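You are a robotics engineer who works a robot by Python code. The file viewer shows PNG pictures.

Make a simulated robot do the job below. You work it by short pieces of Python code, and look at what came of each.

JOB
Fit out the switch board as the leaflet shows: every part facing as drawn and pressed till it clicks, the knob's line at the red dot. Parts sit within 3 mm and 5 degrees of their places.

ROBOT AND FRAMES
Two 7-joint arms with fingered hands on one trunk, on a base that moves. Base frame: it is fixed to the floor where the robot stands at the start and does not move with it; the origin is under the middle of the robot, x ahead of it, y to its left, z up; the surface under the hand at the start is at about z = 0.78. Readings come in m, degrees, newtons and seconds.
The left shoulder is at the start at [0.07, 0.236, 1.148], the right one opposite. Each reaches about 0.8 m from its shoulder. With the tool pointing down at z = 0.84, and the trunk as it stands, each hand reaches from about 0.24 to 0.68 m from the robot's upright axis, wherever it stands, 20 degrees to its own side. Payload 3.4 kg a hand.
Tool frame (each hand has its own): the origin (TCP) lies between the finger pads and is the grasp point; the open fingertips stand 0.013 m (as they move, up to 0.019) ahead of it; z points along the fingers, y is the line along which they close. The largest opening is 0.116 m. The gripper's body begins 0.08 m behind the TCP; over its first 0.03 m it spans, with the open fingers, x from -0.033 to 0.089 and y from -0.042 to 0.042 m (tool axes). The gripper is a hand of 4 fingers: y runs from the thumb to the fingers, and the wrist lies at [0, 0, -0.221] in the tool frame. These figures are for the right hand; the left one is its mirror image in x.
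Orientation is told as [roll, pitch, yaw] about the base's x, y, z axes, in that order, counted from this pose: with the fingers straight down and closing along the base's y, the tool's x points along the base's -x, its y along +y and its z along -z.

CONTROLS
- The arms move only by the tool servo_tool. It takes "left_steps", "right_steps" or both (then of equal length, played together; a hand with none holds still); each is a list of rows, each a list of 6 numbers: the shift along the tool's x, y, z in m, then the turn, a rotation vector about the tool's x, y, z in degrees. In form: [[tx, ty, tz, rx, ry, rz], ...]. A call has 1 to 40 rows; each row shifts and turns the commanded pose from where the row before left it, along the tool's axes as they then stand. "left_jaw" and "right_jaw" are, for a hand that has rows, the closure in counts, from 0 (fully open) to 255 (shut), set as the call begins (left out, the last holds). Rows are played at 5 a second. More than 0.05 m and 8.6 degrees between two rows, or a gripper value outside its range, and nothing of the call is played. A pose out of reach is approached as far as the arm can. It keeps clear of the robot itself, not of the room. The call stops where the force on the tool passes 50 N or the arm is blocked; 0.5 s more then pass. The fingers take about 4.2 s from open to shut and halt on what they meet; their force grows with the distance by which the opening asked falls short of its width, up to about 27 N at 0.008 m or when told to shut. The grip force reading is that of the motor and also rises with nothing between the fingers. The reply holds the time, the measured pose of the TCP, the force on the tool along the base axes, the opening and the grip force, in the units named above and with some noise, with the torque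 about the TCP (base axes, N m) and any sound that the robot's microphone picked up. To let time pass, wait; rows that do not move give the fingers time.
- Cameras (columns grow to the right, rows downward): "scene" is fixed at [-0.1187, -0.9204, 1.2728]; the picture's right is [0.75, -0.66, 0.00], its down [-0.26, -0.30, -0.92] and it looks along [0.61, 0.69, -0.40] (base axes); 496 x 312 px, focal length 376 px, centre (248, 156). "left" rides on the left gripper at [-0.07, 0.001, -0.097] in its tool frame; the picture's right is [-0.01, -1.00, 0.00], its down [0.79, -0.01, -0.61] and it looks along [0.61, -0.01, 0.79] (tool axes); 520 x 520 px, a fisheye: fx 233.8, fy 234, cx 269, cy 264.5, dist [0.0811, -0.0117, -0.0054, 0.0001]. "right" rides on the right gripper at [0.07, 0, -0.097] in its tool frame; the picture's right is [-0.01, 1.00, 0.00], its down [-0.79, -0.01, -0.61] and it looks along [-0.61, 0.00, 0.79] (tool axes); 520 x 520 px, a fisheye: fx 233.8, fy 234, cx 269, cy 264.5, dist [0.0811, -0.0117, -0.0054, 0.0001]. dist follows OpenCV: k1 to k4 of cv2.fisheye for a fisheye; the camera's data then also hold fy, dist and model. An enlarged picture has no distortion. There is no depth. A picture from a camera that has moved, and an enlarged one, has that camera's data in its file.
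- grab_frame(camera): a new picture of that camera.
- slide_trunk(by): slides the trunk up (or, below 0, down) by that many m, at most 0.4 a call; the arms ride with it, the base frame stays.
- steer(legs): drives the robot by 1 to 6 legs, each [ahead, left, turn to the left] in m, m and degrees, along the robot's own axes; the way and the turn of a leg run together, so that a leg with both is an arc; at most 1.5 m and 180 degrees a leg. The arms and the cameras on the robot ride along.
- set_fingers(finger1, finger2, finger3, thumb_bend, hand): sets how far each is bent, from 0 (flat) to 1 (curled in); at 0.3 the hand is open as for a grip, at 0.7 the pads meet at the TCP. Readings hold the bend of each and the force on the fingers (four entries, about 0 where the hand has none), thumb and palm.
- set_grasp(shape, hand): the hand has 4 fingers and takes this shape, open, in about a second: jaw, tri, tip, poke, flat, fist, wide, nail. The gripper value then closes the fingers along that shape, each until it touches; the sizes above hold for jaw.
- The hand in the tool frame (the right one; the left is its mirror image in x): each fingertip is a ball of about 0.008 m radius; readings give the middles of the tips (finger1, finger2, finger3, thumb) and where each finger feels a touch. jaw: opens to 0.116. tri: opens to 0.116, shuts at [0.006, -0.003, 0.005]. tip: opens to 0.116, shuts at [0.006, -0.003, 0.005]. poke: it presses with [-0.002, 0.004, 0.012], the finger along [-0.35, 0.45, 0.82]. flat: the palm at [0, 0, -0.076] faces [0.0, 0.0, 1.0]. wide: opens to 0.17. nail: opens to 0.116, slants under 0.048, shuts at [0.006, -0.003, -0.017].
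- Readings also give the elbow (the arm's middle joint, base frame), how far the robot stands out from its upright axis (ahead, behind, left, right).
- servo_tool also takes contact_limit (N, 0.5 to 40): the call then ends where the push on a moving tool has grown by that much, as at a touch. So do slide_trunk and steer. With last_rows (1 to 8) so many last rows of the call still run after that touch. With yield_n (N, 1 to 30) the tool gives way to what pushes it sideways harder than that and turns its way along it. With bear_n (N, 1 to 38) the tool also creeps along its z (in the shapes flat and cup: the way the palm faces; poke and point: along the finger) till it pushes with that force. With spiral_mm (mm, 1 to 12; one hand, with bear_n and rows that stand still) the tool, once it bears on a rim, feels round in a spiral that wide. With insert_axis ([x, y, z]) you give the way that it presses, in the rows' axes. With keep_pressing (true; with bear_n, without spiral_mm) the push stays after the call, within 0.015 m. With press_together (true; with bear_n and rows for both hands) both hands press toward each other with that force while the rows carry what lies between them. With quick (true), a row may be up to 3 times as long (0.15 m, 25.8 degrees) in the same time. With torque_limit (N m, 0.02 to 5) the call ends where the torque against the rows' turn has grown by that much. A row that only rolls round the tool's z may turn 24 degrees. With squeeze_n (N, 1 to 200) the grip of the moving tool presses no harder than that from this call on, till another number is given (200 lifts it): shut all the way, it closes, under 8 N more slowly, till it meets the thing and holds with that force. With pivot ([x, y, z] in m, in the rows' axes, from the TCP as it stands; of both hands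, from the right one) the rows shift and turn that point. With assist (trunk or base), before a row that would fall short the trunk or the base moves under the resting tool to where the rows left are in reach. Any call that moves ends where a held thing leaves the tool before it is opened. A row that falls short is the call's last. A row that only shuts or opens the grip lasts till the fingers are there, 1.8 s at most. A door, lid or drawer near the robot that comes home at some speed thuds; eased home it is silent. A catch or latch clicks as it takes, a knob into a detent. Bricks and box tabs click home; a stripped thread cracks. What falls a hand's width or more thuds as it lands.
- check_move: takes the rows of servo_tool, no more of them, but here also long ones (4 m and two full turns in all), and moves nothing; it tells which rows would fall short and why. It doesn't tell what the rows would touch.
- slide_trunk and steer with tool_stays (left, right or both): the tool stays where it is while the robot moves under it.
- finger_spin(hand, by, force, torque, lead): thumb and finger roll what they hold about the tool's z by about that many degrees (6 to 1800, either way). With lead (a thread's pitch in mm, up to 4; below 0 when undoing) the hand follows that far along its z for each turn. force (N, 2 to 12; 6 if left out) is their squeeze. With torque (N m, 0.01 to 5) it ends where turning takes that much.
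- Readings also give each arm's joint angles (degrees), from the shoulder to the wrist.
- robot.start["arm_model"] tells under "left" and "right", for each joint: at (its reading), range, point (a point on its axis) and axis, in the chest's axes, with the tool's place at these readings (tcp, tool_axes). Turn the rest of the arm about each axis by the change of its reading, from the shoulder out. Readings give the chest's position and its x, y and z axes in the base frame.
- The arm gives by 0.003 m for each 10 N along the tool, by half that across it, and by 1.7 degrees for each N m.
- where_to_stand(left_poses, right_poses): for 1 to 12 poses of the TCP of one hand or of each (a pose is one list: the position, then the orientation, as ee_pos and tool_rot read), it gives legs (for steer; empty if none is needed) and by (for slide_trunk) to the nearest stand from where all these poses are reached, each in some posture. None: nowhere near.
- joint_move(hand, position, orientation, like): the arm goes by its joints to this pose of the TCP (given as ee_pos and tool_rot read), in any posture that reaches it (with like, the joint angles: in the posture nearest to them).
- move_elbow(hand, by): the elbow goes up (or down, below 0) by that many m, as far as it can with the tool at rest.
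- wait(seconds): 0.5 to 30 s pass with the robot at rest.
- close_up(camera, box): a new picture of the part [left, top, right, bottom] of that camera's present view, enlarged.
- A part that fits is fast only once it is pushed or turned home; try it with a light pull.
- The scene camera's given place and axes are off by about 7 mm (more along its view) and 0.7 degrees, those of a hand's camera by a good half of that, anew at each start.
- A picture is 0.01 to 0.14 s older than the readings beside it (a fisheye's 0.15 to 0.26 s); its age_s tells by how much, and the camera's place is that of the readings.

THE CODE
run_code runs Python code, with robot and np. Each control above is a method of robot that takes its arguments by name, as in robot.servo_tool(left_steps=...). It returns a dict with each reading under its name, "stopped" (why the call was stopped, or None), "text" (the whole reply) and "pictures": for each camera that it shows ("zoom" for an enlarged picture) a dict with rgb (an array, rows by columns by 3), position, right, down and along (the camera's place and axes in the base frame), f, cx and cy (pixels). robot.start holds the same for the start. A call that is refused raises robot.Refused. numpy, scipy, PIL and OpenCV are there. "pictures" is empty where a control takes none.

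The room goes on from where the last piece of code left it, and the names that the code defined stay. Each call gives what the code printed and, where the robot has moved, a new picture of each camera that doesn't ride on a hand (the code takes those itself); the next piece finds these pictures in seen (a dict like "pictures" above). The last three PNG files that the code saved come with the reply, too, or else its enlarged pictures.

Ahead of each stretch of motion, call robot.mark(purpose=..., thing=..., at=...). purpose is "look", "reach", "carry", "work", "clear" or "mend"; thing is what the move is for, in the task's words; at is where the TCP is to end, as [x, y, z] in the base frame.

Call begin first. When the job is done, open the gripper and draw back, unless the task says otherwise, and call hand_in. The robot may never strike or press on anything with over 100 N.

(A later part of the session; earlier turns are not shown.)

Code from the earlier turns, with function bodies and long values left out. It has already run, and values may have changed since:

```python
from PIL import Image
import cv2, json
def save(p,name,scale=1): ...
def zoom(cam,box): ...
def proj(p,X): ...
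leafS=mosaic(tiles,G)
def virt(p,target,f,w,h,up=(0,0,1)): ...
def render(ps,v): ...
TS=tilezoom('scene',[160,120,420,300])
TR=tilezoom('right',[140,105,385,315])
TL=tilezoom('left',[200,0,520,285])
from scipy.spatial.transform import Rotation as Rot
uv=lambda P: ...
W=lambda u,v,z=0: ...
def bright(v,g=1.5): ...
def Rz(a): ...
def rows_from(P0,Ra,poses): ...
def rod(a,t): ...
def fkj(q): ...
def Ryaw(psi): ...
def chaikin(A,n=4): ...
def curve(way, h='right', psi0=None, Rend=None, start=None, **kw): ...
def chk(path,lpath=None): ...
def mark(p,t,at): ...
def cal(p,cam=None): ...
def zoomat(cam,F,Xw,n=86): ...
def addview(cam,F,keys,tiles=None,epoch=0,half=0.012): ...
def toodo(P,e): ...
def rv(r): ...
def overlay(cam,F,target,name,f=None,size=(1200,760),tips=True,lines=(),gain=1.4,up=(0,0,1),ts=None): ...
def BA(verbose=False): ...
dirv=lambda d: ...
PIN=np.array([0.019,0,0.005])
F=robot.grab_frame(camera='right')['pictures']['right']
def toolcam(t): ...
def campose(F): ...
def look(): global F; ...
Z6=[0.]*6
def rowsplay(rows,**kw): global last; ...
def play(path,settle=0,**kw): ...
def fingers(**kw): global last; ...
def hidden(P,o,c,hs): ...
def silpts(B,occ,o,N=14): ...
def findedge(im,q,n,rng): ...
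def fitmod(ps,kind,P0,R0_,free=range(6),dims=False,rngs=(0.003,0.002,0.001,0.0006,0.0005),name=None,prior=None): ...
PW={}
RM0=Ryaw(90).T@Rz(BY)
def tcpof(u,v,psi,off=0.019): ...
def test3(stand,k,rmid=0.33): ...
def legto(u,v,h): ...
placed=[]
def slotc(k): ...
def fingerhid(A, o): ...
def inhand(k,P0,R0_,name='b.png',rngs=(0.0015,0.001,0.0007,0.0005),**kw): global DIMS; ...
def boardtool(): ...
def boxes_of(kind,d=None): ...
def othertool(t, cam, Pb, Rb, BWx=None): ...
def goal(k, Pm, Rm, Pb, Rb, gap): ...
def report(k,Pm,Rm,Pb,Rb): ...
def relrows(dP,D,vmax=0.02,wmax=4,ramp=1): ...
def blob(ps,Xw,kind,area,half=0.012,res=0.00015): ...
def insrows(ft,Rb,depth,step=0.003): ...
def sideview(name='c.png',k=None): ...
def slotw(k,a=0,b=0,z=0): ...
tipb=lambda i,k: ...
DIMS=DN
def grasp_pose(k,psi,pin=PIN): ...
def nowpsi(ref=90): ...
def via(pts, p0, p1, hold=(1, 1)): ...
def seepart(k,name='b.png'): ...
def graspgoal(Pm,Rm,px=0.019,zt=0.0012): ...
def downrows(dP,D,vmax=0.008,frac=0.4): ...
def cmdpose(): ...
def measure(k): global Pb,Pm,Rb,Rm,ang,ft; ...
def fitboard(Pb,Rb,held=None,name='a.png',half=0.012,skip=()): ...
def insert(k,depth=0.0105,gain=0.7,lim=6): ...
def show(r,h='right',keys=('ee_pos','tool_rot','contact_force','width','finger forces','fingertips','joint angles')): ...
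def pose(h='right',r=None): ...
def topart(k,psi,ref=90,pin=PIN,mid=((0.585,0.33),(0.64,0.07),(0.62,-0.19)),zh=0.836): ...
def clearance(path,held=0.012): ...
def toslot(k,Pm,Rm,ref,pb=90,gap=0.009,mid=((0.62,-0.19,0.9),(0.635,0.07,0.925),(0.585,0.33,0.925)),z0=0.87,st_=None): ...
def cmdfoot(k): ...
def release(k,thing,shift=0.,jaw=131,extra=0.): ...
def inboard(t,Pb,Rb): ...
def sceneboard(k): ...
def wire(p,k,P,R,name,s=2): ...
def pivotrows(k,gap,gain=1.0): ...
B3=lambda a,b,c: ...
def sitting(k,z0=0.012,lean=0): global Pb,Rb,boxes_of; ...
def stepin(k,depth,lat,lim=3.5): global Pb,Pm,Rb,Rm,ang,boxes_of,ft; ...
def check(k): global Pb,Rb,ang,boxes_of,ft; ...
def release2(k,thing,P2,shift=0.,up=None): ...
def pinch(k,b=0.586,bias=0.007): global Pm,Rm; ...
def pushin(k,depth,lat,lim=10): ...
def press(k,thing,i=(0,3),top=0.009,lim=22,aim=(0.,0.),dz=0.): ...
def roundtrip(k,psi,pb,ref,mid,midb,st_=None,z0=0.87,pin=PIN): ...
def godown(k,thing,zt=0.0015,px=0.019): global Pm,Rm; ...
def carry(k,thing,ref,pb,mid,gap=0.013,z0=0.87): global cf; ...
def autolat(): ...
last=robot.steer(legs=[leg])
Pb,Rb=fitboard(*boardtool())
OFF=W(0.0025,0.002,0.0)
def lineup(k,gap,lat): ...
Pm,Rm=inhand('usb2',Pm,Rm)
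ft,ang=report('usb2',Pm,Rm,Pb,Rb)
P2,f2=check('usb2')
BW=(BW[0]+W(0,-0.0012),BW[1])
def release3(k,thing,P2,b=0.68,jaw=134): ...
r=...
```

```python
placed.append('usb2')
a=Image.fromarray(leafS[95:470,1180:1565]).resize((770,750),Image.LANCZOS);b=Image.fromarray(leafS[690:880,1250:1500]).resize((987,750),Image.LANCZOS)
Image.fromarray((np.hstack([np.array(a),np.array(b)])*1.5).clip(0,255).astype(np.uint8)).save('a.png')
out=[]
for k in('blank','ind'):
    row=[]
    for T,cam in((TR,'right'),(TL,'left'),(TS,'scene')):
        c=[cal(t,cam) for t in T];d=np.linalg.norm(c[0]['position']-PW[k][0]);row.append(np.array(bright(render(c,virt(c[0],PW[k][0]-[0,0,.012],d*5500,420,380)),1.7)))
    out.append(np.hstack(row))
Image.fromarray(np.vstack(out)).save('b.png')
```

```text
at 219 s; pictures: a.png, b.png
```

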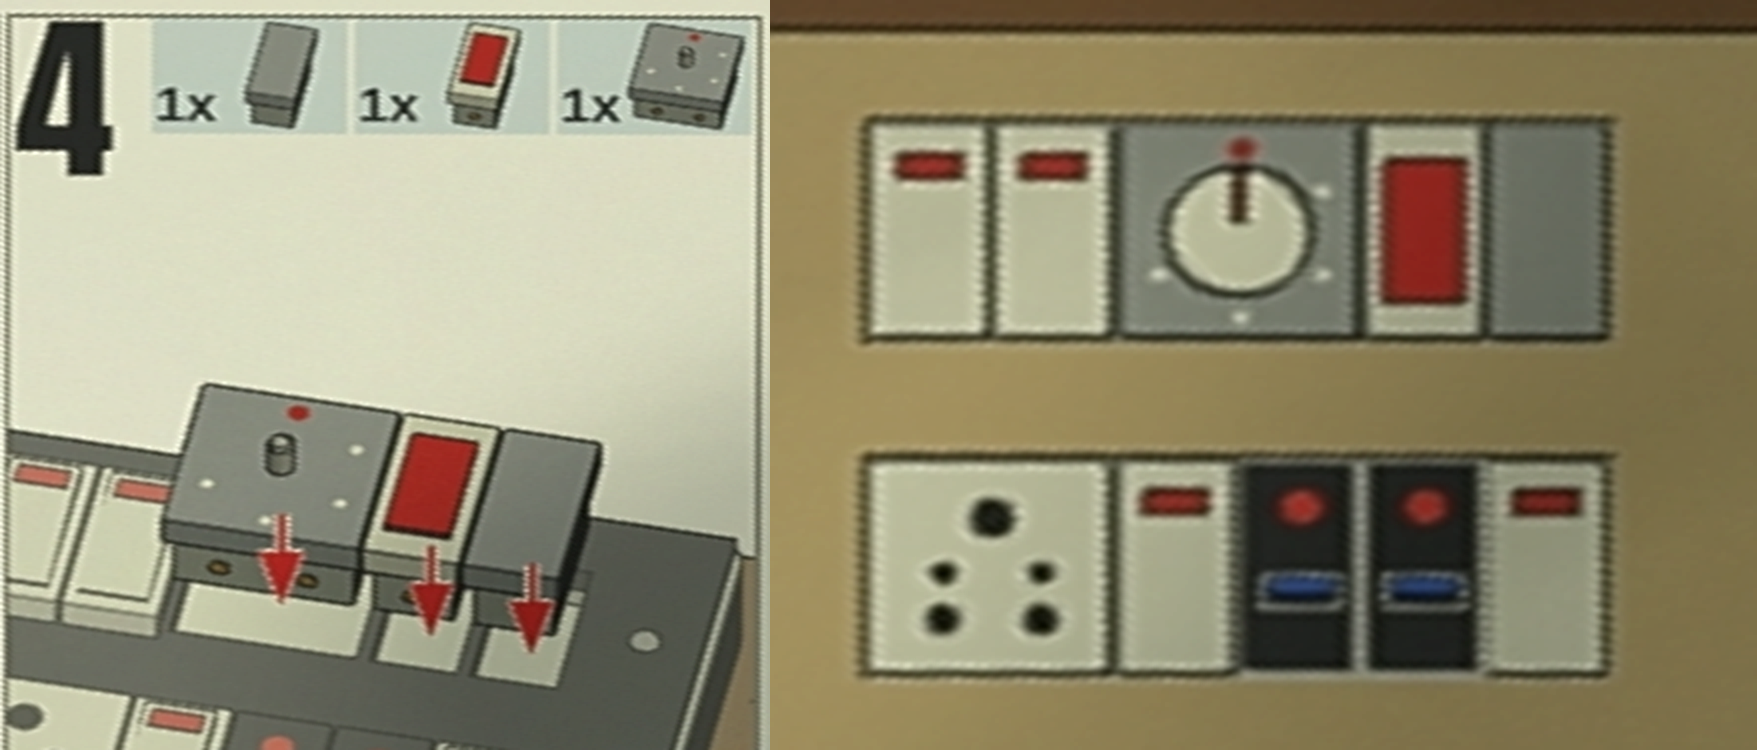

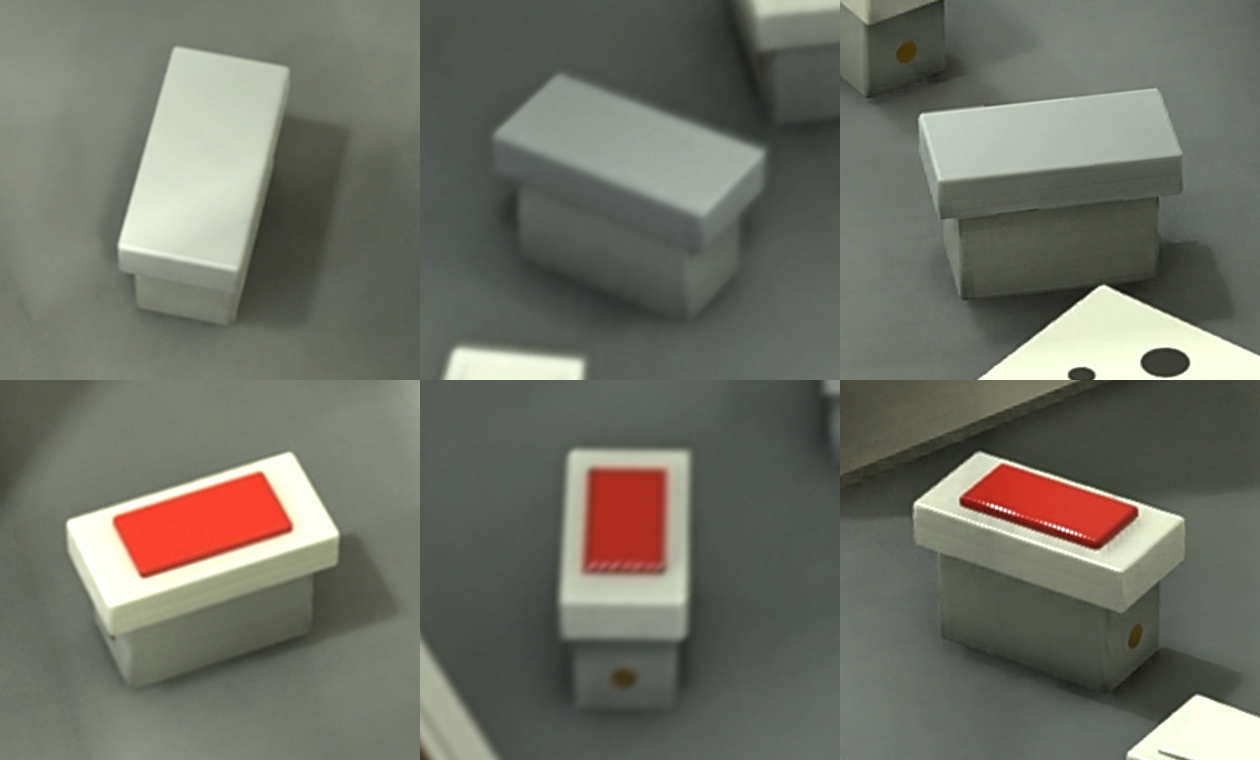

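```python
TILT=rod([0,1,0],np.radians(-8))
def grasp_pose(k,psi,pin=PIN):
    Rg=Ryaw(psi)@TILT;return PW[k][0]+OFF-[0,0,0.0035]-Rg@pin,Rg
def graspgoal(Pm,Rm,px=0.019,zt=0.0012):
    ref=TILT.T@(RM0 if (Rm@RM0.T)[0,0]>0 else Rz(180)@RM0)
    D=Rm@ref.T;return Pm-D@np.array([px,0,zt]),D
def clearance(path,held=0.012):
    pts=np.array([(.03,.045,.013),(-.03,.045,.013),(.03,-.045,.013),(-.03,-.045,.013),(.033,.068,-.04),(-.033,.068,-.04),(.033,-.068,-.04),(-.033,-.068,-.04),(.1,.018,-.085),(.1,-.018,-.085),(.019+held,.02,.032),(.019+held,-.02,.032),(.06,0,-.22),(-.06,0,-.22),(0,.06,-.22),(0,-.06,-.22)])
    A=np.array([uv(P+R@q) for P,R in path for q in pts]);a=np.array([0.660,0.782]);b=np.array([0.808,1.043]);d=b-a
    t=(((A[:,[0,2]]-a)@d)/(d@d)).clip(0,1);e=np.linalg.norm(A[:,[0,2]]-a-t[:,None]*d,axis=1);dv=np.maximum(0,np.maximum(-0.243-A[:,1],A[:,1]-0.195))
    return round(float(np.hypot(e,dv).min()),3),round(float(0.876-A[:,0].max()),3)
st_=cmdpose();gp=grasp_pose('dim',20.2);g=uv(gp[0]);c=uv(st_[0])
MID=[(0.58,0.26,0.93),(0.632,0.0,0.94),(0.625,-0.30,0.915)]
pa=curve(via([(c[0],c[1],0.905)]+MID+[(g[0]-0.004,g[1]-0.005,0.885),(g[0],g[1],0.842)],90,20.2),psi0=90,ramp=3,start=st_,Rend=gp[1])
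Rt=Ryaw(270)@TILT;h=uv(slotw('dim',0,0,0.045)-Rt@np.array([0.019,0,0.001]))
pb_=curve(via([(g[0],g[1],0.875)]+MID[::-1]+[(h[0],h[1],0.925),tuple(h)],20.2,270),psi0=20.2,ramp=3,start=gp,Rend=Rt)
print(len(pa),len(pb_),clearance(pa+[gp]),clearance(pb_,0.022),robot.check_move(right_steps=rows_from(*st_,pa[1::2]+[gp]+pb_[1::2]+[(pb_[-1][0]-[0,0,0.03],Rt)]))['text'].split('\n')[0])
```

```text
27 36 (0.03, 0.027) (0.02, 0.027) every row is in reach
at 219 s; pictures: scene
```

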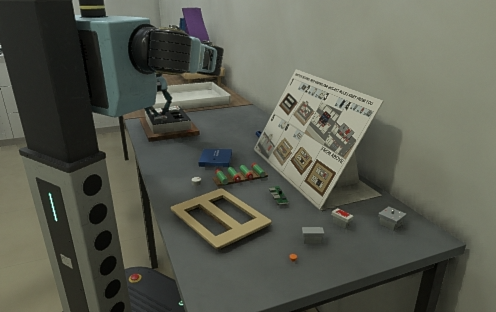

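```python
mark('reach','dimmer',gp[0]);r=rowsplay(rows_from(*st_,pa)+[Z6]*3,right_jaw=131);show(r)
Pm,Rm=seepart('dim','c.png');save(F,'a.png',1.5)
```

```text
t 226.2 stopped:  | heard: None
  ee_pos [0.6359, -0.5982, 0.8387]; tool_rot [0.1, -8.2, 0.4]; contact_force [0.4, 0.6, 0.5]; width 0.0564; finger forces [0.1, 0.0, 0.0, 0.0, 0.1, 0.1]; fingertips [[0.0188, 0.0357, 0.004], [-0.0198, 0.0374, 0.0049], [-0.0194, -0.0368, 0.0052], [0.0189, -0.036, 0.005]]; joint angles [81.6, 102.3, -107.4, 52.1, -66.5, 65.1, 49.7]
fit n 118 med 0.035 mm, inl 0.98 
in hand [23.34 -1.14 27.79] [0.2  8.11 0.18] foot [27.43 -1.23 56.5 ]
seen less expected (u,v,z) mm [-0.4 -1.   0.6] [-0.   -0.    0.17]
at 226 s; pictures: scene, c.png, a.png
```

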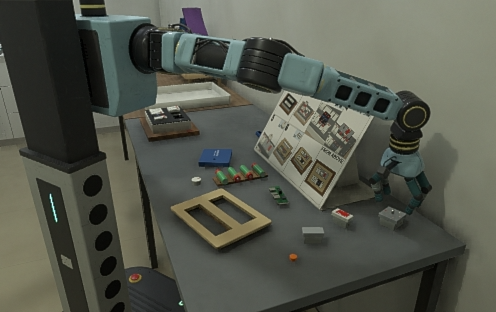

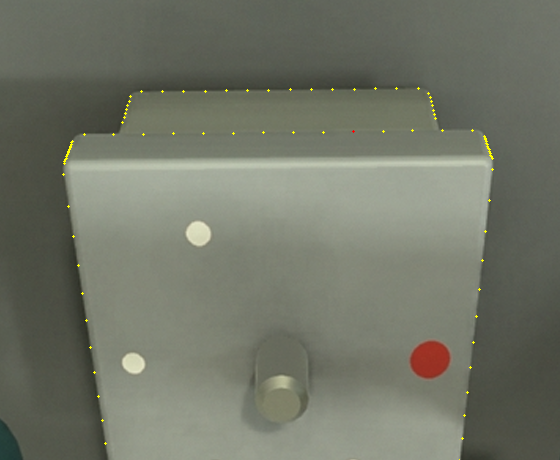

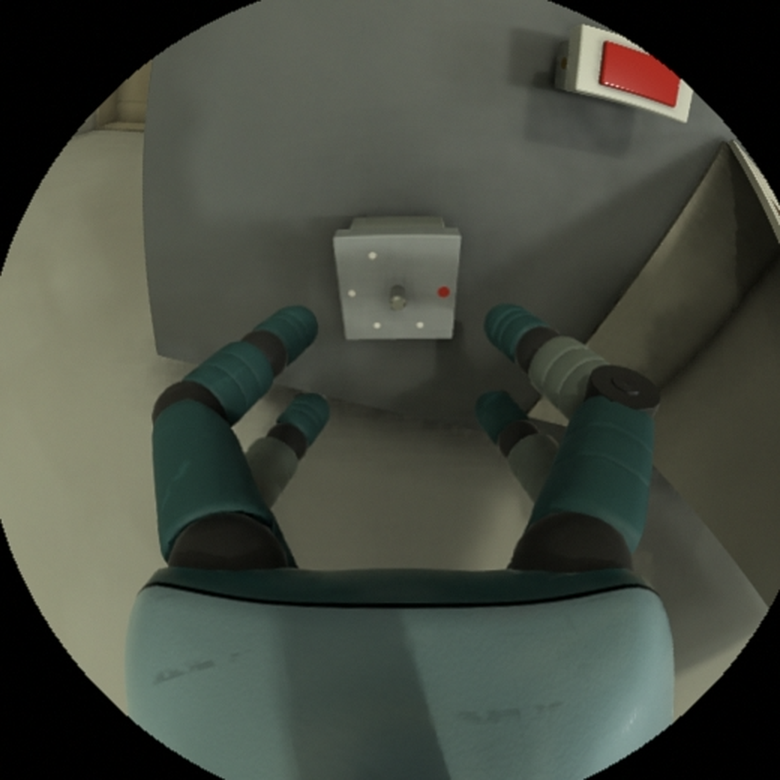

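```python
if godown('dim','dimmer',zt=0.0018,px=0.0183) and pinch('dim',bias=0.016):
    MB=[(0.61,-0.33,0.915),(0.63,0.0,0.95),(0.57,0.25,0.945)]
    carry('dim','dimmer',20,270,MB,gap=0.016,z0=0.875)
```

```text
t 227.7 stopped:  | heard: None
  ee_pos [0.634, -0.5979, 0.8131]; contact_force [-0.2, -0.9, 0.1]; finger forces [0.0, 0.0, 0.1, 0.0, 0.1, 0.1]
fit n 117 med 0.030 mm, inl 0.97 
in hand [18.57 -1.76  3.47] [-0.24  7.68  0.21] foot [22.44 -1.63 32.21]
seen less expected (u,v,z) mm [-0.3 -2.2  0.1] [ 0.   -0.    0.15]
at 228 s; pictures: scene, b.png
```

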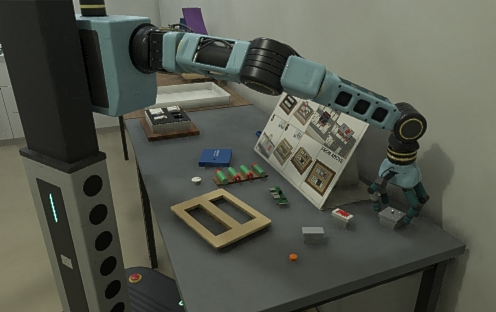

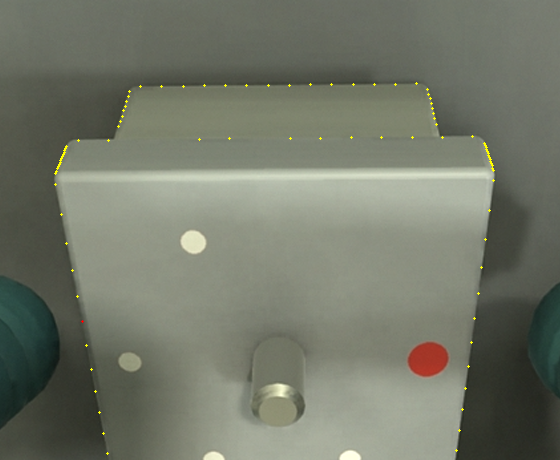

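```python
r=rowsplay([[0.0002,-0.0005,0.0015,0,0,0],Z6,Z6]);Pm,Rm=seepart('dim')
MB=[(0.61,-0.33,0.915),(0.63,0.0,0.95),(0.57,0.25,0.945)]
if Pm[2]<0.003 and pinch('dim',bias=0.016): carry('dim','dimmer',20,270,MB,gap=0.016,z0=0.875)
```

```text
fit n 116 med 0.033 mm, inl 0.97 
in hand [17.89 -0.42  1.85] [-0.19  7.68  0.19] foot [21.76 -0.31 30.59]
seen less expected (u,v,z) mm [-0.2 -2.7 -0.2] [ 0.   -0.    0.22]
t 229.6 stopped:  | heard: None
  ee_pos [0.634, -0.5994, 0.8121]; tool_rot [-0.3, -7.8, 0.5]; contact_force [0.0, -0.2, 2.2]; width 0.0412; finger forces [7.6, 0.0, 0.0, 0.0, 8.2, 0.0]; fingertips [[0.0198, 0.028, 0.0062], [-0.0198, 0.0374, 0.0049], [-0.0194, -0.0368, 0.0052], [0.0181, -0.0278, 0.0053]]; joint angles [80.8, 99.3, -114.4, 49.1, -59.8, 60.5, 47.0]
fit n 116 med 0.026 mm, inl 0.95 
in hand [18.1  -1.78  1.95] [0.72 7.68 0.43] foot [21.97 -2.13 30.69]
36 (0.03, 0.027) every row is in reach
t 238.2 stopped:  | heard: None
  ee_pos [0.6102, 0.309, 0.888]; tool_rot [0.7, -7.6, -109.4]; contact_force [-0.2, -0.5, -0.6]; width 0.0412; finger forces [7.7, 0.0, 0.0, 0.1, 7.7, 0.1]; fingertips [[0.0188, 0.0305, 0.0075], [-0.0198, 0.0374, 0.0049], [-0.0194, -0.0368, 0.0052], [0.0191, -0.0257, 0.0037]]; joint angles [83.4, -14.1, -89.6, 56.5, -95.0, 95.6, -74.1]
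fit n 56 med 0.019 mm, inl 0.88 
in hand [18.12 -1.57  1.78] [3.19 8.13 0.3 ] foot [22.22 -3.17 30.45]
board screws [('s2', 0.03), ('s3', 0.22)] edges 124 / 185 shift [-0.29  1.04  0.52] [0.01 0.   0.06]
foot from slot (u,v,z) mm [-1.88  2.43 16.93] lean/turn [ 0.61  2.5  -0.04]
reading less camera pose (u,v,z) [-0.   0.8  0.3] seen less camera pose [-1.   0.3  0.5]
commanded foot [-0.98  0.8  15.65]
at 238 s; pictures: scene, b.png, a.png, c.png
```

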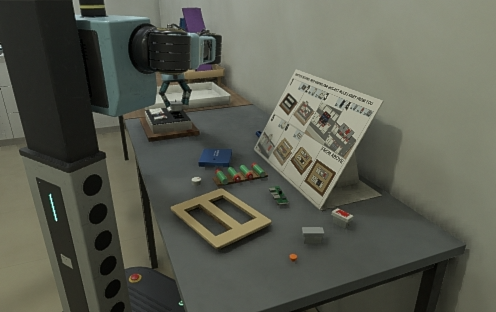

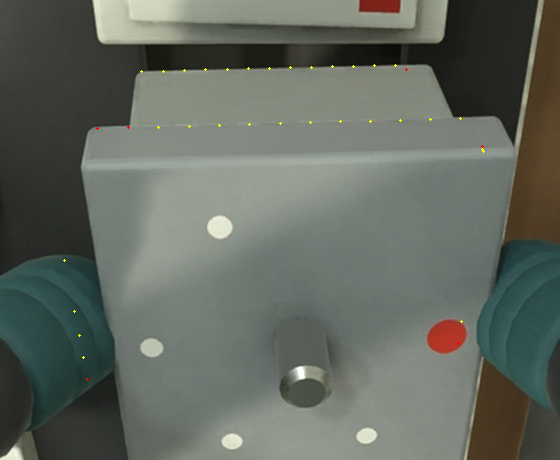

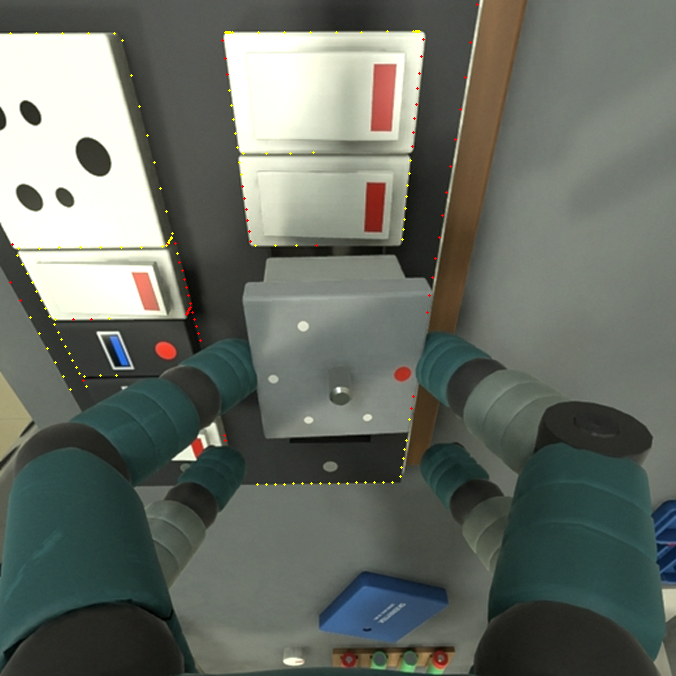

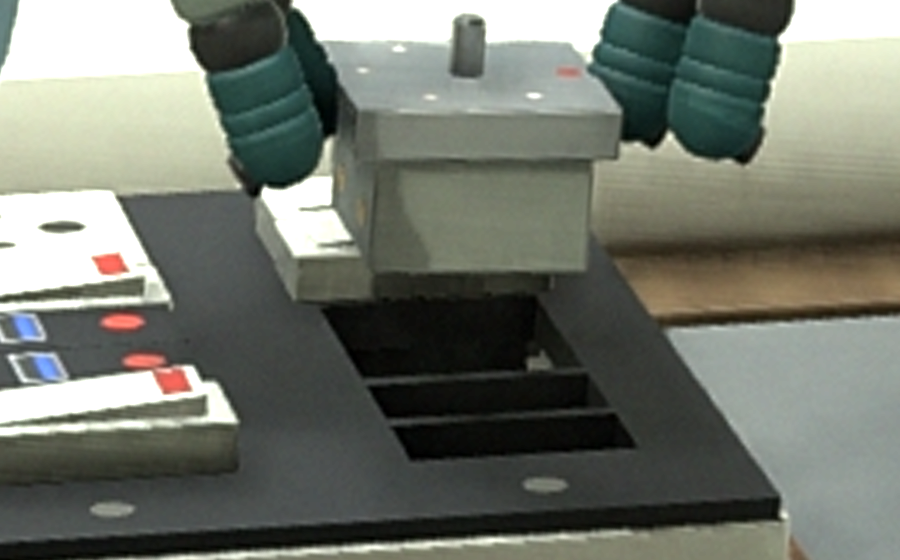

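```python
def measure(k):
    global Pm,Rm,Pb,Rb,ft,ang
    tp=last['right_fingertips'];Pm=Pm.copy();Pm[1]=(tp[0][1]+tp[3][1])/2
    Pm,Rm=inhand(k,Pm,Rm,rngs=(0.003,0.002,0.0015,0.001,0.0007,0.0005));Pb,Rb=fitboard(*boardtool(),held=(k,Pm,Rm));ft,ang=report(k,Pm,Rm,Pb,Rb)
measure('dim');cf=cmdfoot('dim')
```

```text
fit n 118 med 0.023 mm, inl 0.86 
in hand [18.19  1.81  1.9 ] [3.71 7.99 0.53] foot [22.23 -0.04 30.56]
board screws [('s2', 0.03), ('s3', 0.11)] edges 108 / 178 shift [-0.35  0.99  0.63] [ 0.01 -0.03  0.03]
foot from slot (u,v,z) mm [ 1.3   2.5  16.96] lean/turn [ 0.5   3.   -0.33]
commanded foot [ 2.15  0.82 15.59]
at 238 s; pictures: scene, b.png, a.png
```

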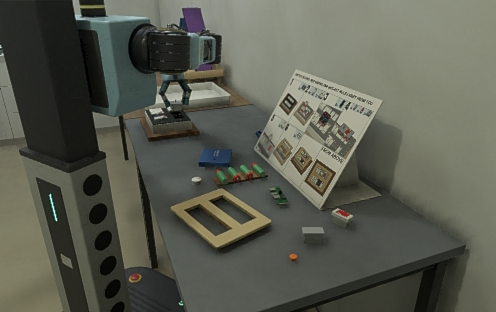

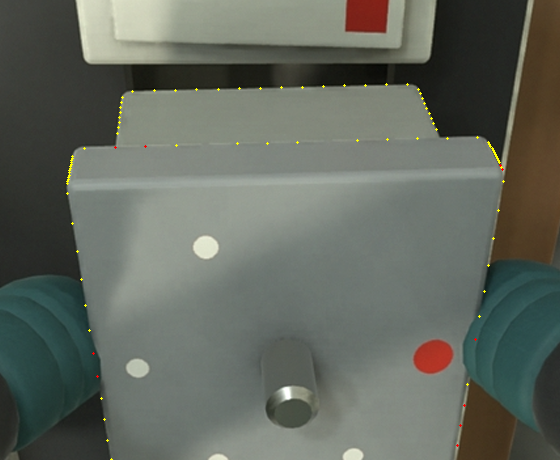

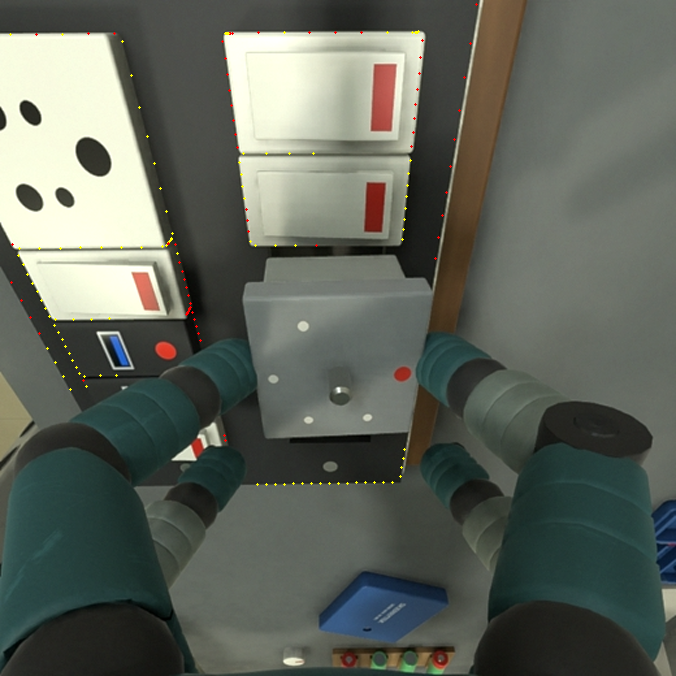

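```python
cf=lineup('dim',0.0035,(-1.35,-1.7))
def scenecheck(k):
    sv_=sceneboard(k);P0=Rb.T@(Pm-Pb);Pq,Rq=fitmod([sv_],k,P0,Rb.T@Rm,free=[0,2,4],rngs=(0.0015,0.001,0.0007),name='b.png');print('scene less hand (u,z) mm',np.round((Pq-P0)[[0,2]]*1e3,2),'foot u',round((Pq-Rq[:,2]*0.029-slotc(k))[0]*1e3,2))
scenecheck('dim')
```

```text
t 239.7 None [0.46, -0.11, -0.32]
board screws [('s2', 0.06), ('s4', 0.05)] edges 98 / 163 shift [0.29 0.73 1.23] [ 0.02 -0.    0.02]
as gripped: foot from slot (u,v,z) mm [-0.4   0.14  3.16] lean/turn [ 0.02 -0.07 -0.13]
fit n 90 med 0.015 mm, inl 0.90 
in hand [18.19  1.75  2.26] [3.59 7.35 0.54] foot [21.9  -0.05 30.97]
by flange: foot from slot (u,v,z) mm [-0.38 -0.24  2.79] lean/turn [-0.61 -0.18 -0.15]
commanded foot [ 0.72 -0.91  3.01]
fit n 119 med 0.125 mm, inl 0.57 
scene less hand (u,z) mm [0.11 0.14] foot u -0.52
at 240 s; pictures: scene, a.png, c.png, b.png
```

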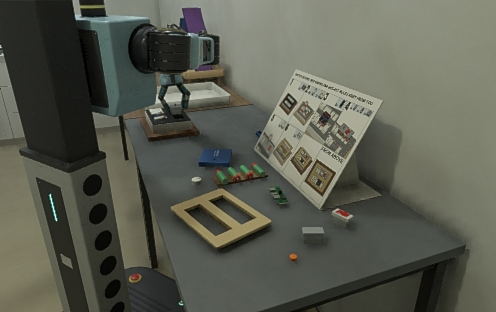

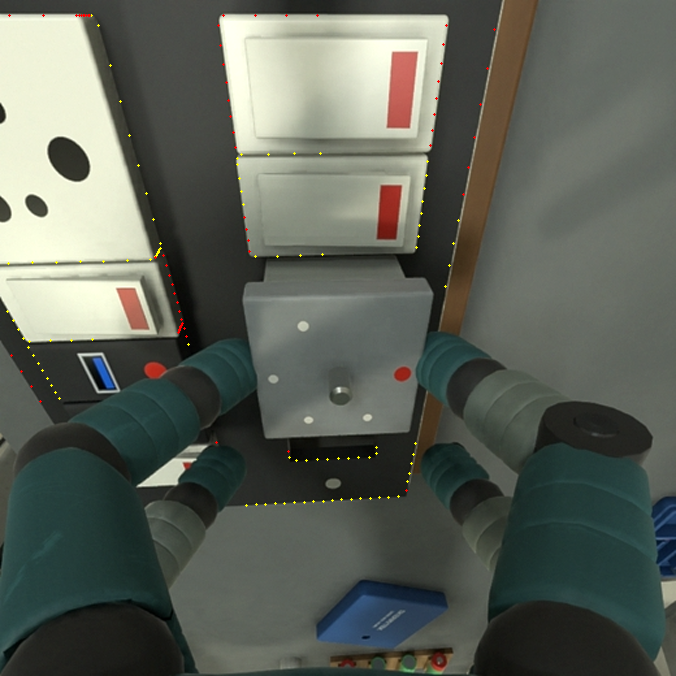

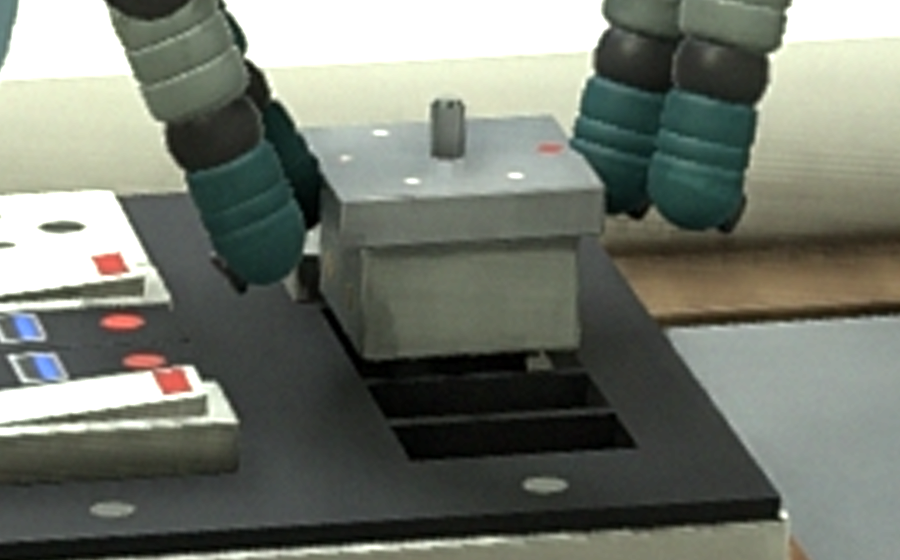

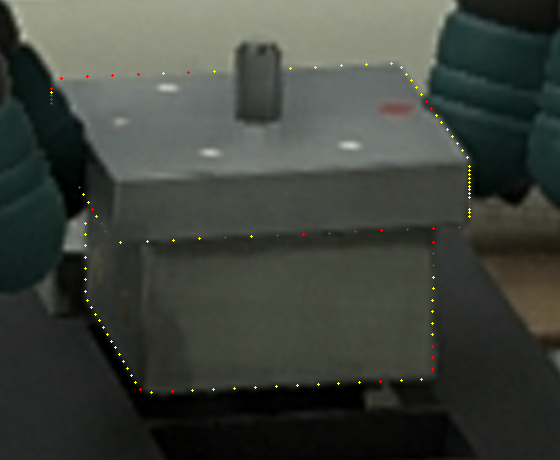

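```python
P2,f2=pushin('dim',13.5,(0.3,-0.2));print('top',(Rb.T@(P2-Pb)-slotc('dim'))*1e3)
```

```text
t 242.2 stopped: stopped in row 10 (right hand): the force on the tool changed by as much as | heard: None
  ee_pos [0.6071, 0.31, 0.8624]; finger forces [7.6, 0.1, 0.1, 0.1, 8.4, 0.0]; fingertips [[0.0188, 0.0305, 0.0075], [-0.0198, 0.0374, 0.0049], [-0.0194, -0.0368, 0.0052], [0.0191, -0.0257, 0.0037]]
force uvz [-1.3924  2.6872  2.1   ]
board screws [('s2', 0.06), ('s4', 0.04)] edges 89 / 160 shift [-0.3   1.01  0.04] [-0.04 -0.03  0.03]
as gripped: foot from slot (u,v,z) mm [-0.17  1.84 -8.61] lean/turn [ 0.44 -0.04  0.08]
fit n 88 med 0.087 mm, inl 0.61 
in hand [19.15  2.42 -0.06] [ 3.29  0.77 -0.  ] foot [19.54  0.75 28.89]
by flange: foot from slot (u,v,z) mm [ 0.52 -0.59 -6.56] lean/turn [-6.79 -0.46  0.4 ]
top [ 0.2749  2.837  22.2393]
at 242 s; pictures: scene, a.png, b.png, c.png
```

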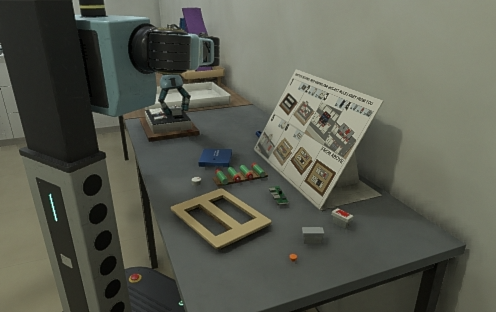

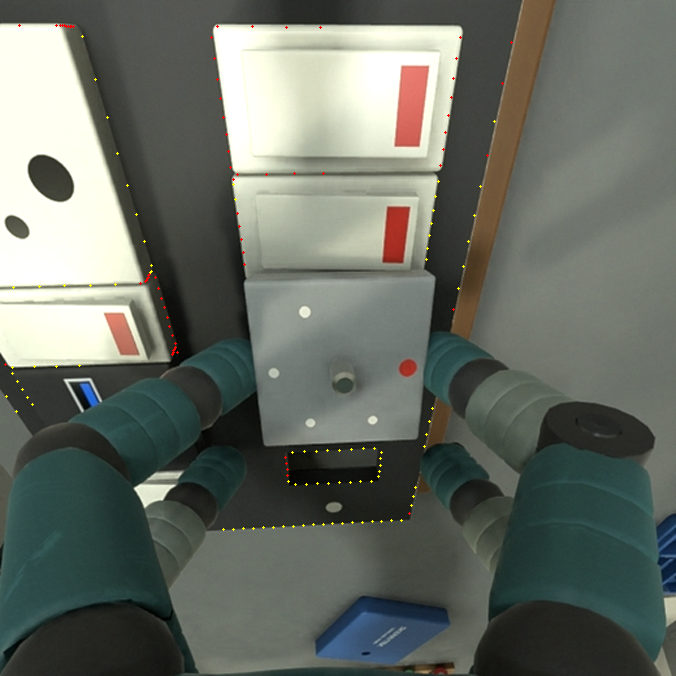

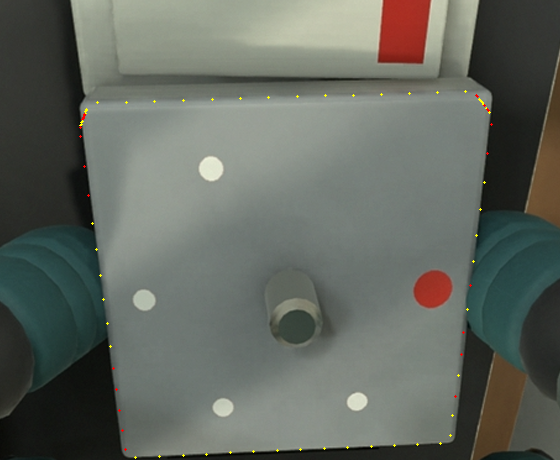

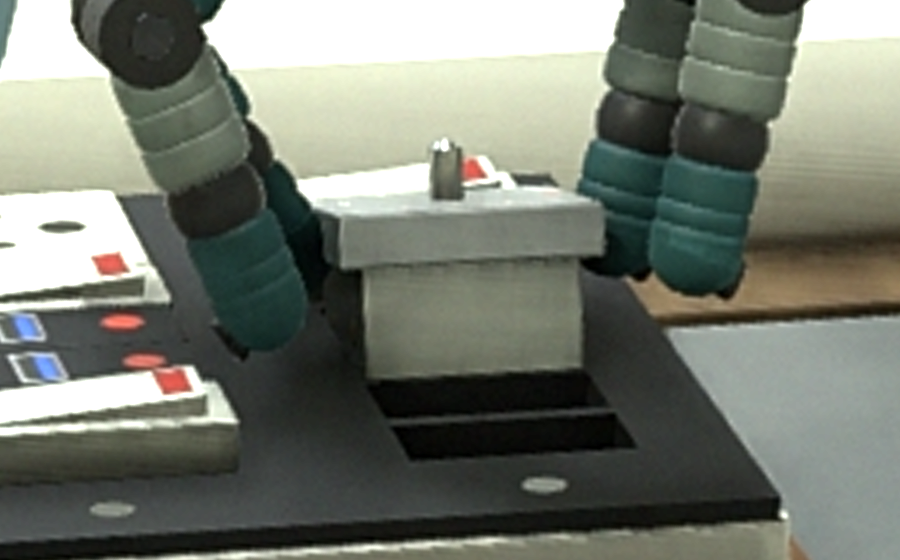

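```python
def heldpose(k,P0,R0_,name='b.png'):
    global boxes_of
    q=proj(toolcam(F),P0+[0,0,0.008]);hv=inboard(toolcam(zoom('right',[q[0]-85,q[1]-85,q[0]+85,q[1]+85])),Pb,Rb)
    keep=boxes_of;boxes_of=lambda kind,d=None:(keep(kind,d)[0][:1],keep(kind,d)[1])
    try: Pq,Rq=fitmod([sceneboard(k),hv],k,Rb.T@(P0-Pb),Rb.T@R0_,rngs=(0.002,0.0015,0.001,0.0007),name=name)
    finally: boxes_of=keep
    P2,R2=Pb+Rb@Pq,Rb@Rq;print('top',np.round((Pq-slotc(k))*1e3,2),end=' ');report(k,P2,R2,Pb,Rb);return P2,R2
P2,R2=heldpose('dim',P2,Rb@rod([1,0,0],np.radians(-10)))
```

```text
fit n 154 med 0.092 mm, inl 0.72 
top [ 0.38  5.11 22.89] foot from slot (u,v,z) mm [ 0.38 -1.1  -5.44] lean/turn [-12.35  -0.02   0.06]
at 242 s; pictures: b.png
```

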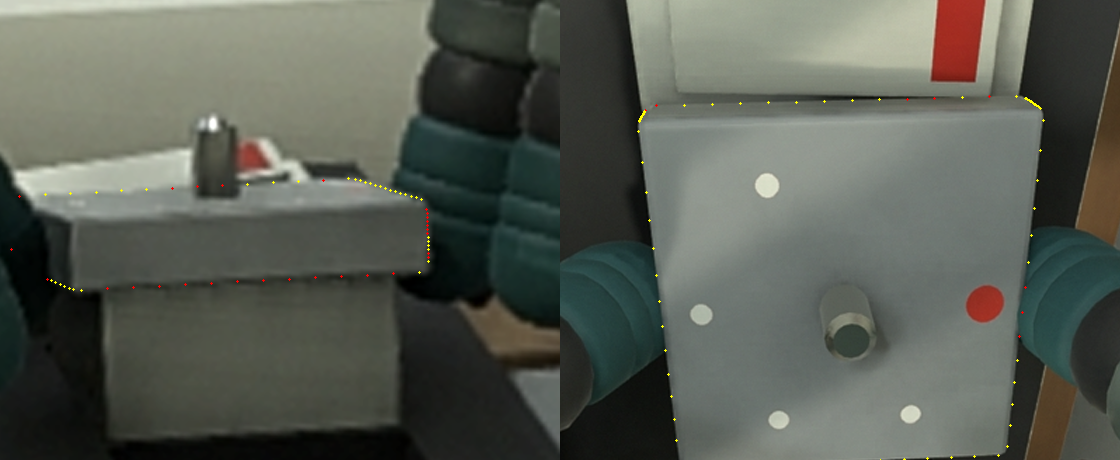

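```python
import inspect
look()
P2,R2=heldpose('dim',P2,R2)
sideview(k='dim')
print(last['text'])
print(P2,Rot.from_matrix(R2).as_rotvec(degrees=True),Pm,Rot.from_matrix(Rm).as_rotvec(degrees=True),Rot.from_matrix(Rb).as_rotvec(degrees=True))
```

```text
fit n 153 med 0.090 mm, inl 0.72 
top [ 0.39  5.11 22.91] foot from slot (u,v,z) mm [ 0.38 -1.1  -5.42] lean/turn [-12.38   0.01   0.08]
time_s: 242.2
left_ee_pos: [0.3284, 0.6022, 1.028]
left_tool_rot: [0.1, 0.2, 85.8]
left_contact_force: [-0.8, 0.1, -1.2]
left_ft_torque: [-0.01, -0.01, -0.01]
left_width: 0.1156
left_grasp_force: 0.0
left_shape: jaw
left_bend: [0.3, 0.3, 0.3, 0.3]
left_finger forces: [0.0, 0.0, 0.0, 0.1, 0.1, 0.1]
left_fingertips: [[-0.019, 0.0663, 0.0049], [0.019, 0.066, 0.0043], [0.0197, -0.0656, 0.0047], [-0.0184, -0.0659, 0.005]]
left_joint angles: [85.1, 121.0, -66.3, 127.0, -76.0, 103.8, -11.7]
left_elbow: [0.0392, 0.5362, 1.1712]
right_ee_pos: [0.6071, 0.31, 0.8624]
right_tool_rot: [3.6, -7.6, -109.4]
right_contact_force: [-0.4, 3.0, 2.1]
right_ft_torque: [0.06, 0.0, 0.02]
right_width: 0.0412
right_grasp_force: 7.9
right_shape: fingers
right_bend: [0.54, 0.5, 0.5, 0.57]
right_finger forces: [7.6, 0.1, 0.1, 0.1, 8.4, 0.0]
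right_fingertips: [[0.0188, 0.0305, 0.0075], [-0.0198, 0.0374, 0.0049], [-0.0194, -0.0368, 0.0052], [0.0191, -0.0257, 0.0037]]
right_touch: [[0.0196, 0.0254, 0.0058], -, -, [0.0198, -0.0196, 0.0038]]
right_joint angles: [81.7, -15.2, -92.9, 57.0, -97.6, 93.2, -72.4]
right_elbow: [0.565, 0.0385, 1.1126]
right joints allow a turn about the tool's z of: [250.0, -100.0]
trunk travel left (down, up): [-0.657, 0.283]
robot x, y, heading: [0.2158, 0.0806, 15.7]
stands out: [0.505, 0.263, 0.566, 0.298]
chest position: [0.2188, 0.0837, 1.1501]
chest axes: [[0.9625, 0.2714, -0.0018], [-0.2714, 0.9625, -0.0026], [0.001, 0.003, 1.0]]
stopped in row 10 (right hand): the force on the tool changed by as much as was asked; the commanded pose now lies on the row's line, as far along as the tool got
[ 0.0213  0.0026 -0.001 ] [126.4675 126.7072   9.5304] [0.0182 0.0018 0.0019] [-120.8216 -121.9547    4.544 ] [-120.9645 -122.2239    4.0337]
at 242 s; pictures: b.png, c.png
```

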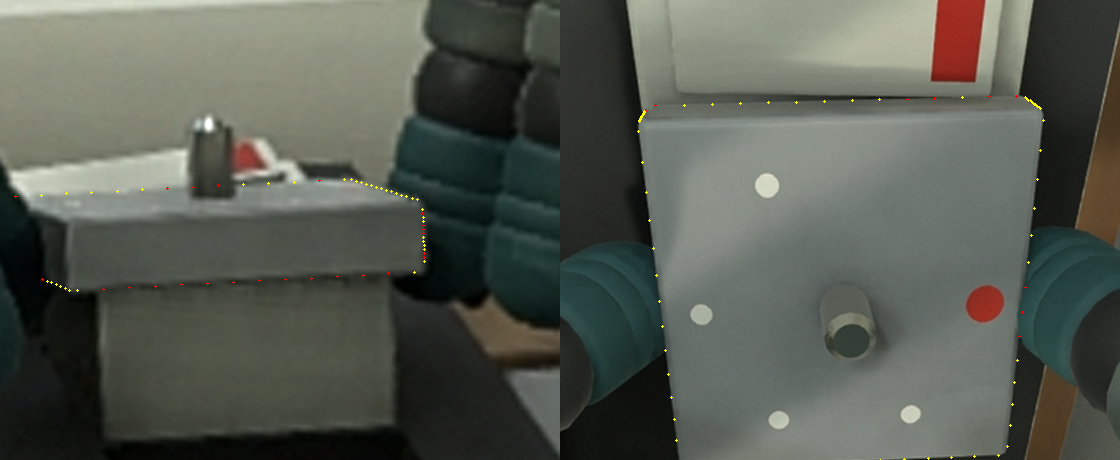

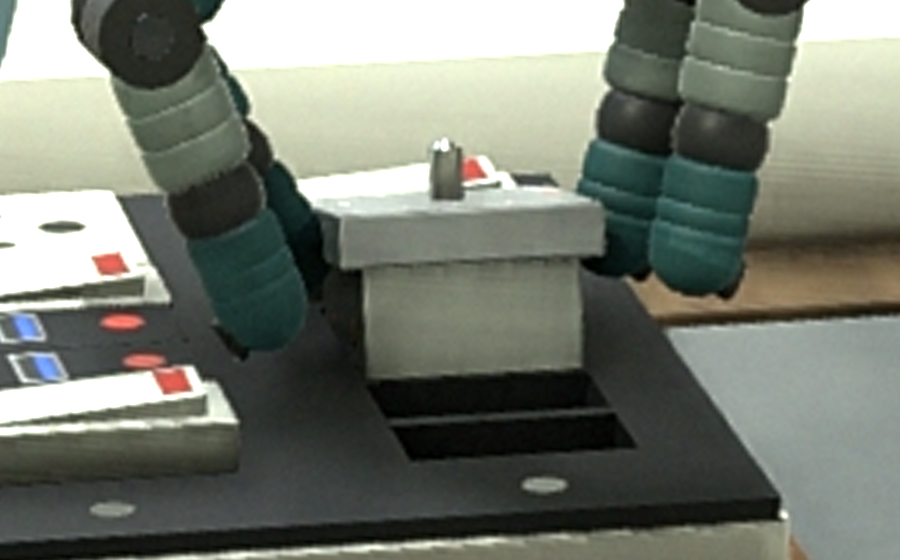

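```python
Pm,Rm=P2.copy(),R2.copy();ft,ang=report('dim',Pm,Rm,Pb,Rb);cf=cmdfoot('dim');print(np.array(DIMS)*1e3)
rows=pivotrows('dim',0.002);print(np.round(rows,4))
P,R=pose();dP,D=goal('dim',Pm,Rm,Pb,Rb,0.002)
c=robot.check_move(right_steps=rows);print(c['text'][:400])
```

```text
foot from slot (u,v,z) mm [ 0.38 -1.1  -5.42] lean/turn [-12.38   0.01   0.08]
commanded foot [ 1.17 -1.11 -6.02]
[45.  22.2  9.  36.7 18.5 29. ]
[[-0.0006 -0.     -0.0004 -0.008   1.3717  0.0991]
 [-0.0012 -0.0001 -0.0007 -0.0161  2.7433  0.1982]
 [-0.0017 -0.0001 -0.0011 -0.0241  4.115   0.2974]
 [-0.001  -0.0001 -0.0007 -0.0161  2.7433  0.1982]
 [-0.0005 -0.     -0.0004 -0.008   1.3717  0.0991]]
every row is in reach
right fingertips at the last pose, as now bent (base frame): [[0.64, 0.313, 0.862], [0.634, 0.274, 0.861], [0.564, 0.3, 0.857], [0.587, 0.331, 0.861]]
at 242 s; pictures: scene
```

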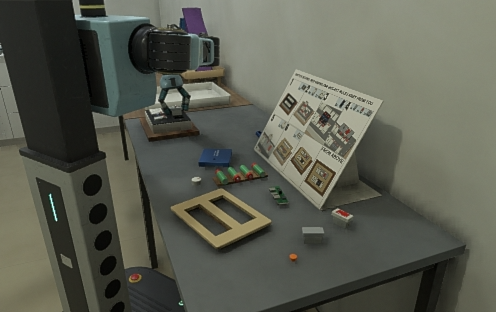

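```python
mark('mend','dimmer',P+R@dP)
r=rowsplay(rows+[Z6]*3);show(r,keys=('ee_pos','tool_rot','contact_force','finger forces','fingertips','joint angles'))
Pb,Rb=fitboard(*boardtool(),held=('dim',Pm,Rm));report('dim',Pm,Rm,Pb,Rb)
P2,R2=heldpose('dim',Pm,Rm);sideview(k='dim');cf=cmdfoot('dim');print([tipb(i,'dim') for i in range(4)])
```

```text
t 243.9 stopped:  | heard: None
  ee_pos [0.605, 0.3052, 0.8666]; tool_rot [3.8, 4.8, -109.5]; contact_force [0.2, 0.2, -0.2]; finger forces [7.7, 0.0, 0.1, 0.1, 7.7, 0.1]; fingertips [[0.0188, 0.0305, 0.0075], [-0.0198, 0.0374, 0.0049], [-0.0194, -0.0368, 0.0052], [0.0191, -0.0257, 0.0037]]; joint angles [81.7, -2.8, -92.5, 78.6, -103.4, 83.8, -62.3]
board screws [('s2', 0.18), ('s3', 0.03), ('s4', 0.07)] edges 119 / 177 shift [ 0.06  0.88 -0.41] [-0.1  -0.08  0.03]
foot from slot (u,v,z) mm [-0.11 -0.53  2.11] lean/turn [0.1  0.02 0.1 ]
fit n 162 med 0.084 mm, inl 0.77 
top [-0.1  -1.13 30.52] foot from slot (u,v,z) mm [ 0.3  -0.48  1.52] lean/turn [ 1.29 -0.82  0.43]
commanded foot [0.75 0.29 1.43]
[array([28.3, -2.3, 24.3]), array([ 35.3, -41. ,  24. ]), array([-38.7, -40.6,  18.9]), array([-28. ,  -2.4,  24.4])]
at 244 s; pictures: scene, a.png, b.png, c.png
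```

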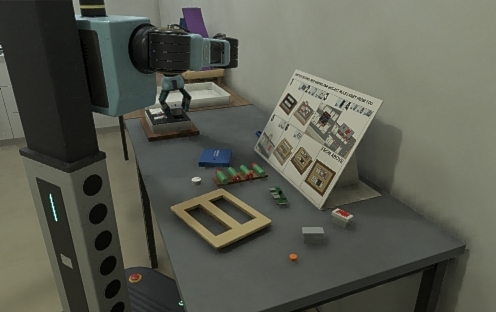

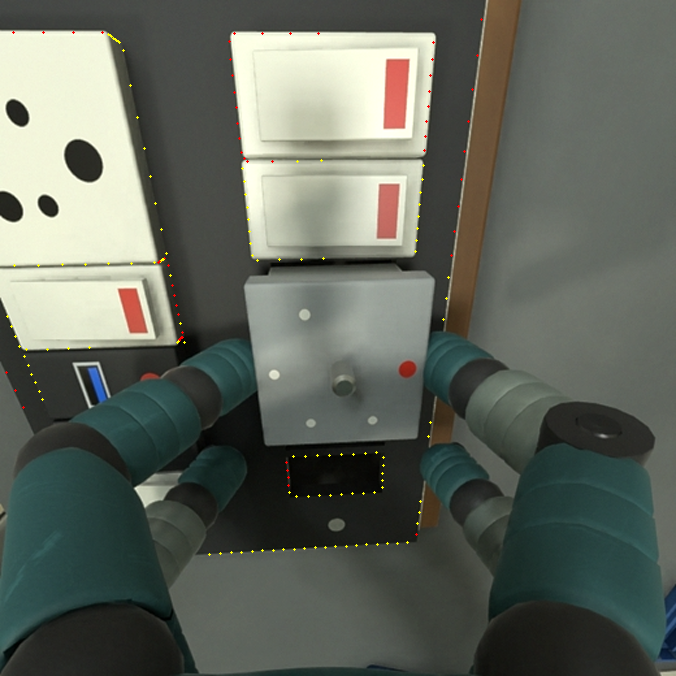

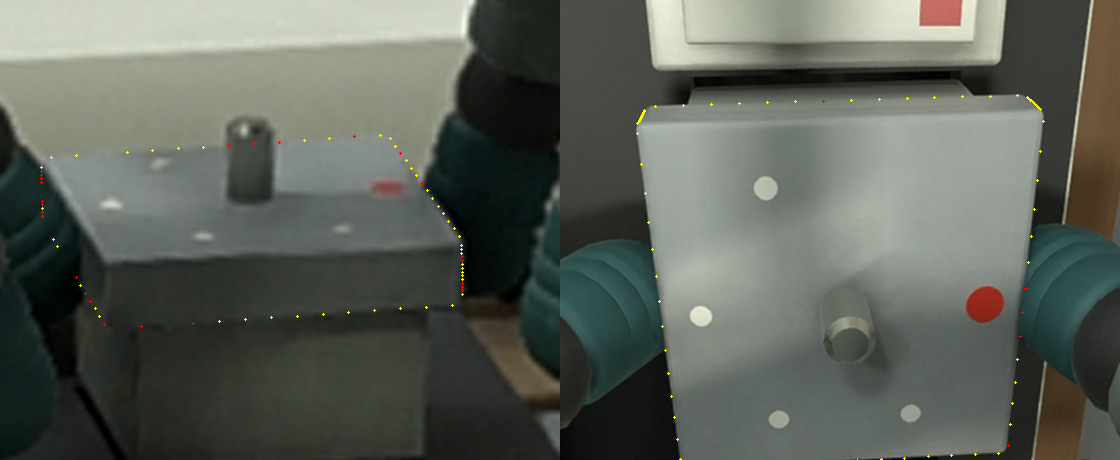

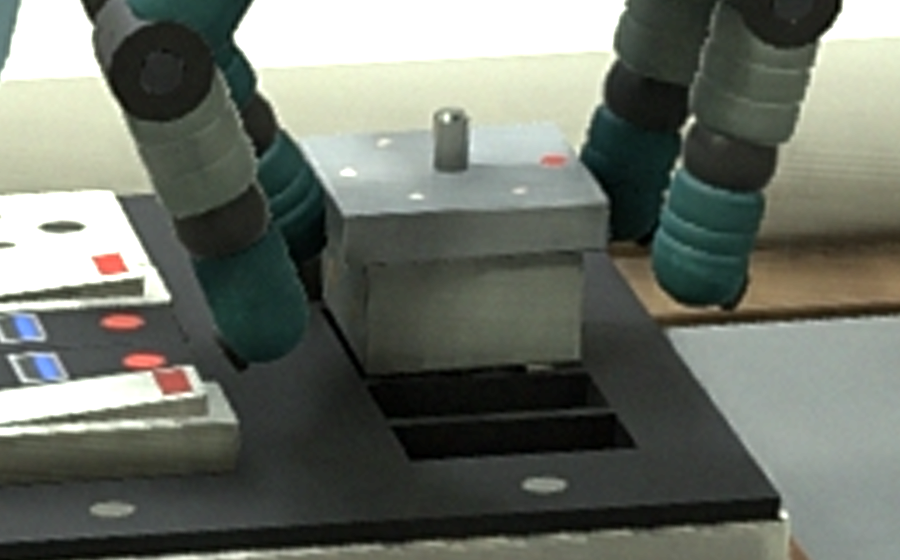

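```python
look()
tc=toolcam(F);ctr=Pb+Rb@(slotc('dim')+[0,0.021,0.0]);q=proj(tc,ctr)
hv=inboard(toolcam(zoom('right',[q[0]-50,q[1]-40,q[0]+50,q[1]+40])),Pb,Rb)
im=(hv['rgb'].astype(float)/255)**0.55*255;im=im.astype(np.uint8).copy();print(im.shape,'cam in slot frame',np.round((hv['position']-slotc('dim'))*1e3,1))
k=2;im=cv2.resize(im,None,fx=k,fy=k,interpolation=cv2.INTER_CUBIC)
def dot(Pq,c): 
    a=proj(hv,Pq)*k;cv2.circle(im,tuple(np.round(a).astype(int).tolist()),2,c,-1)
for s in(-1,1):
    dot(slotc('dim')+[s*0.0188,0.02108,0],(255,0,0))
    dot(Rb.T@(P2+R2@np.array([s*0.01835,0.02065,-0.029])-Pb),(0,255,0))
    dot(Rb.T@(Pm+Rm@np.array([s*0.01835,0.02065,-0.029])-Pb),(0,255,255))
    dot(slotc('dim')+[s*0.0225,0.02303,0.009],(255,255,0))
Image.fromarray(im).save('a.png')
```

```text
(520, 520, 3) cam in slot frame [ -8.4  40.4 133.5]
at 244 s; pictures: a.png
```

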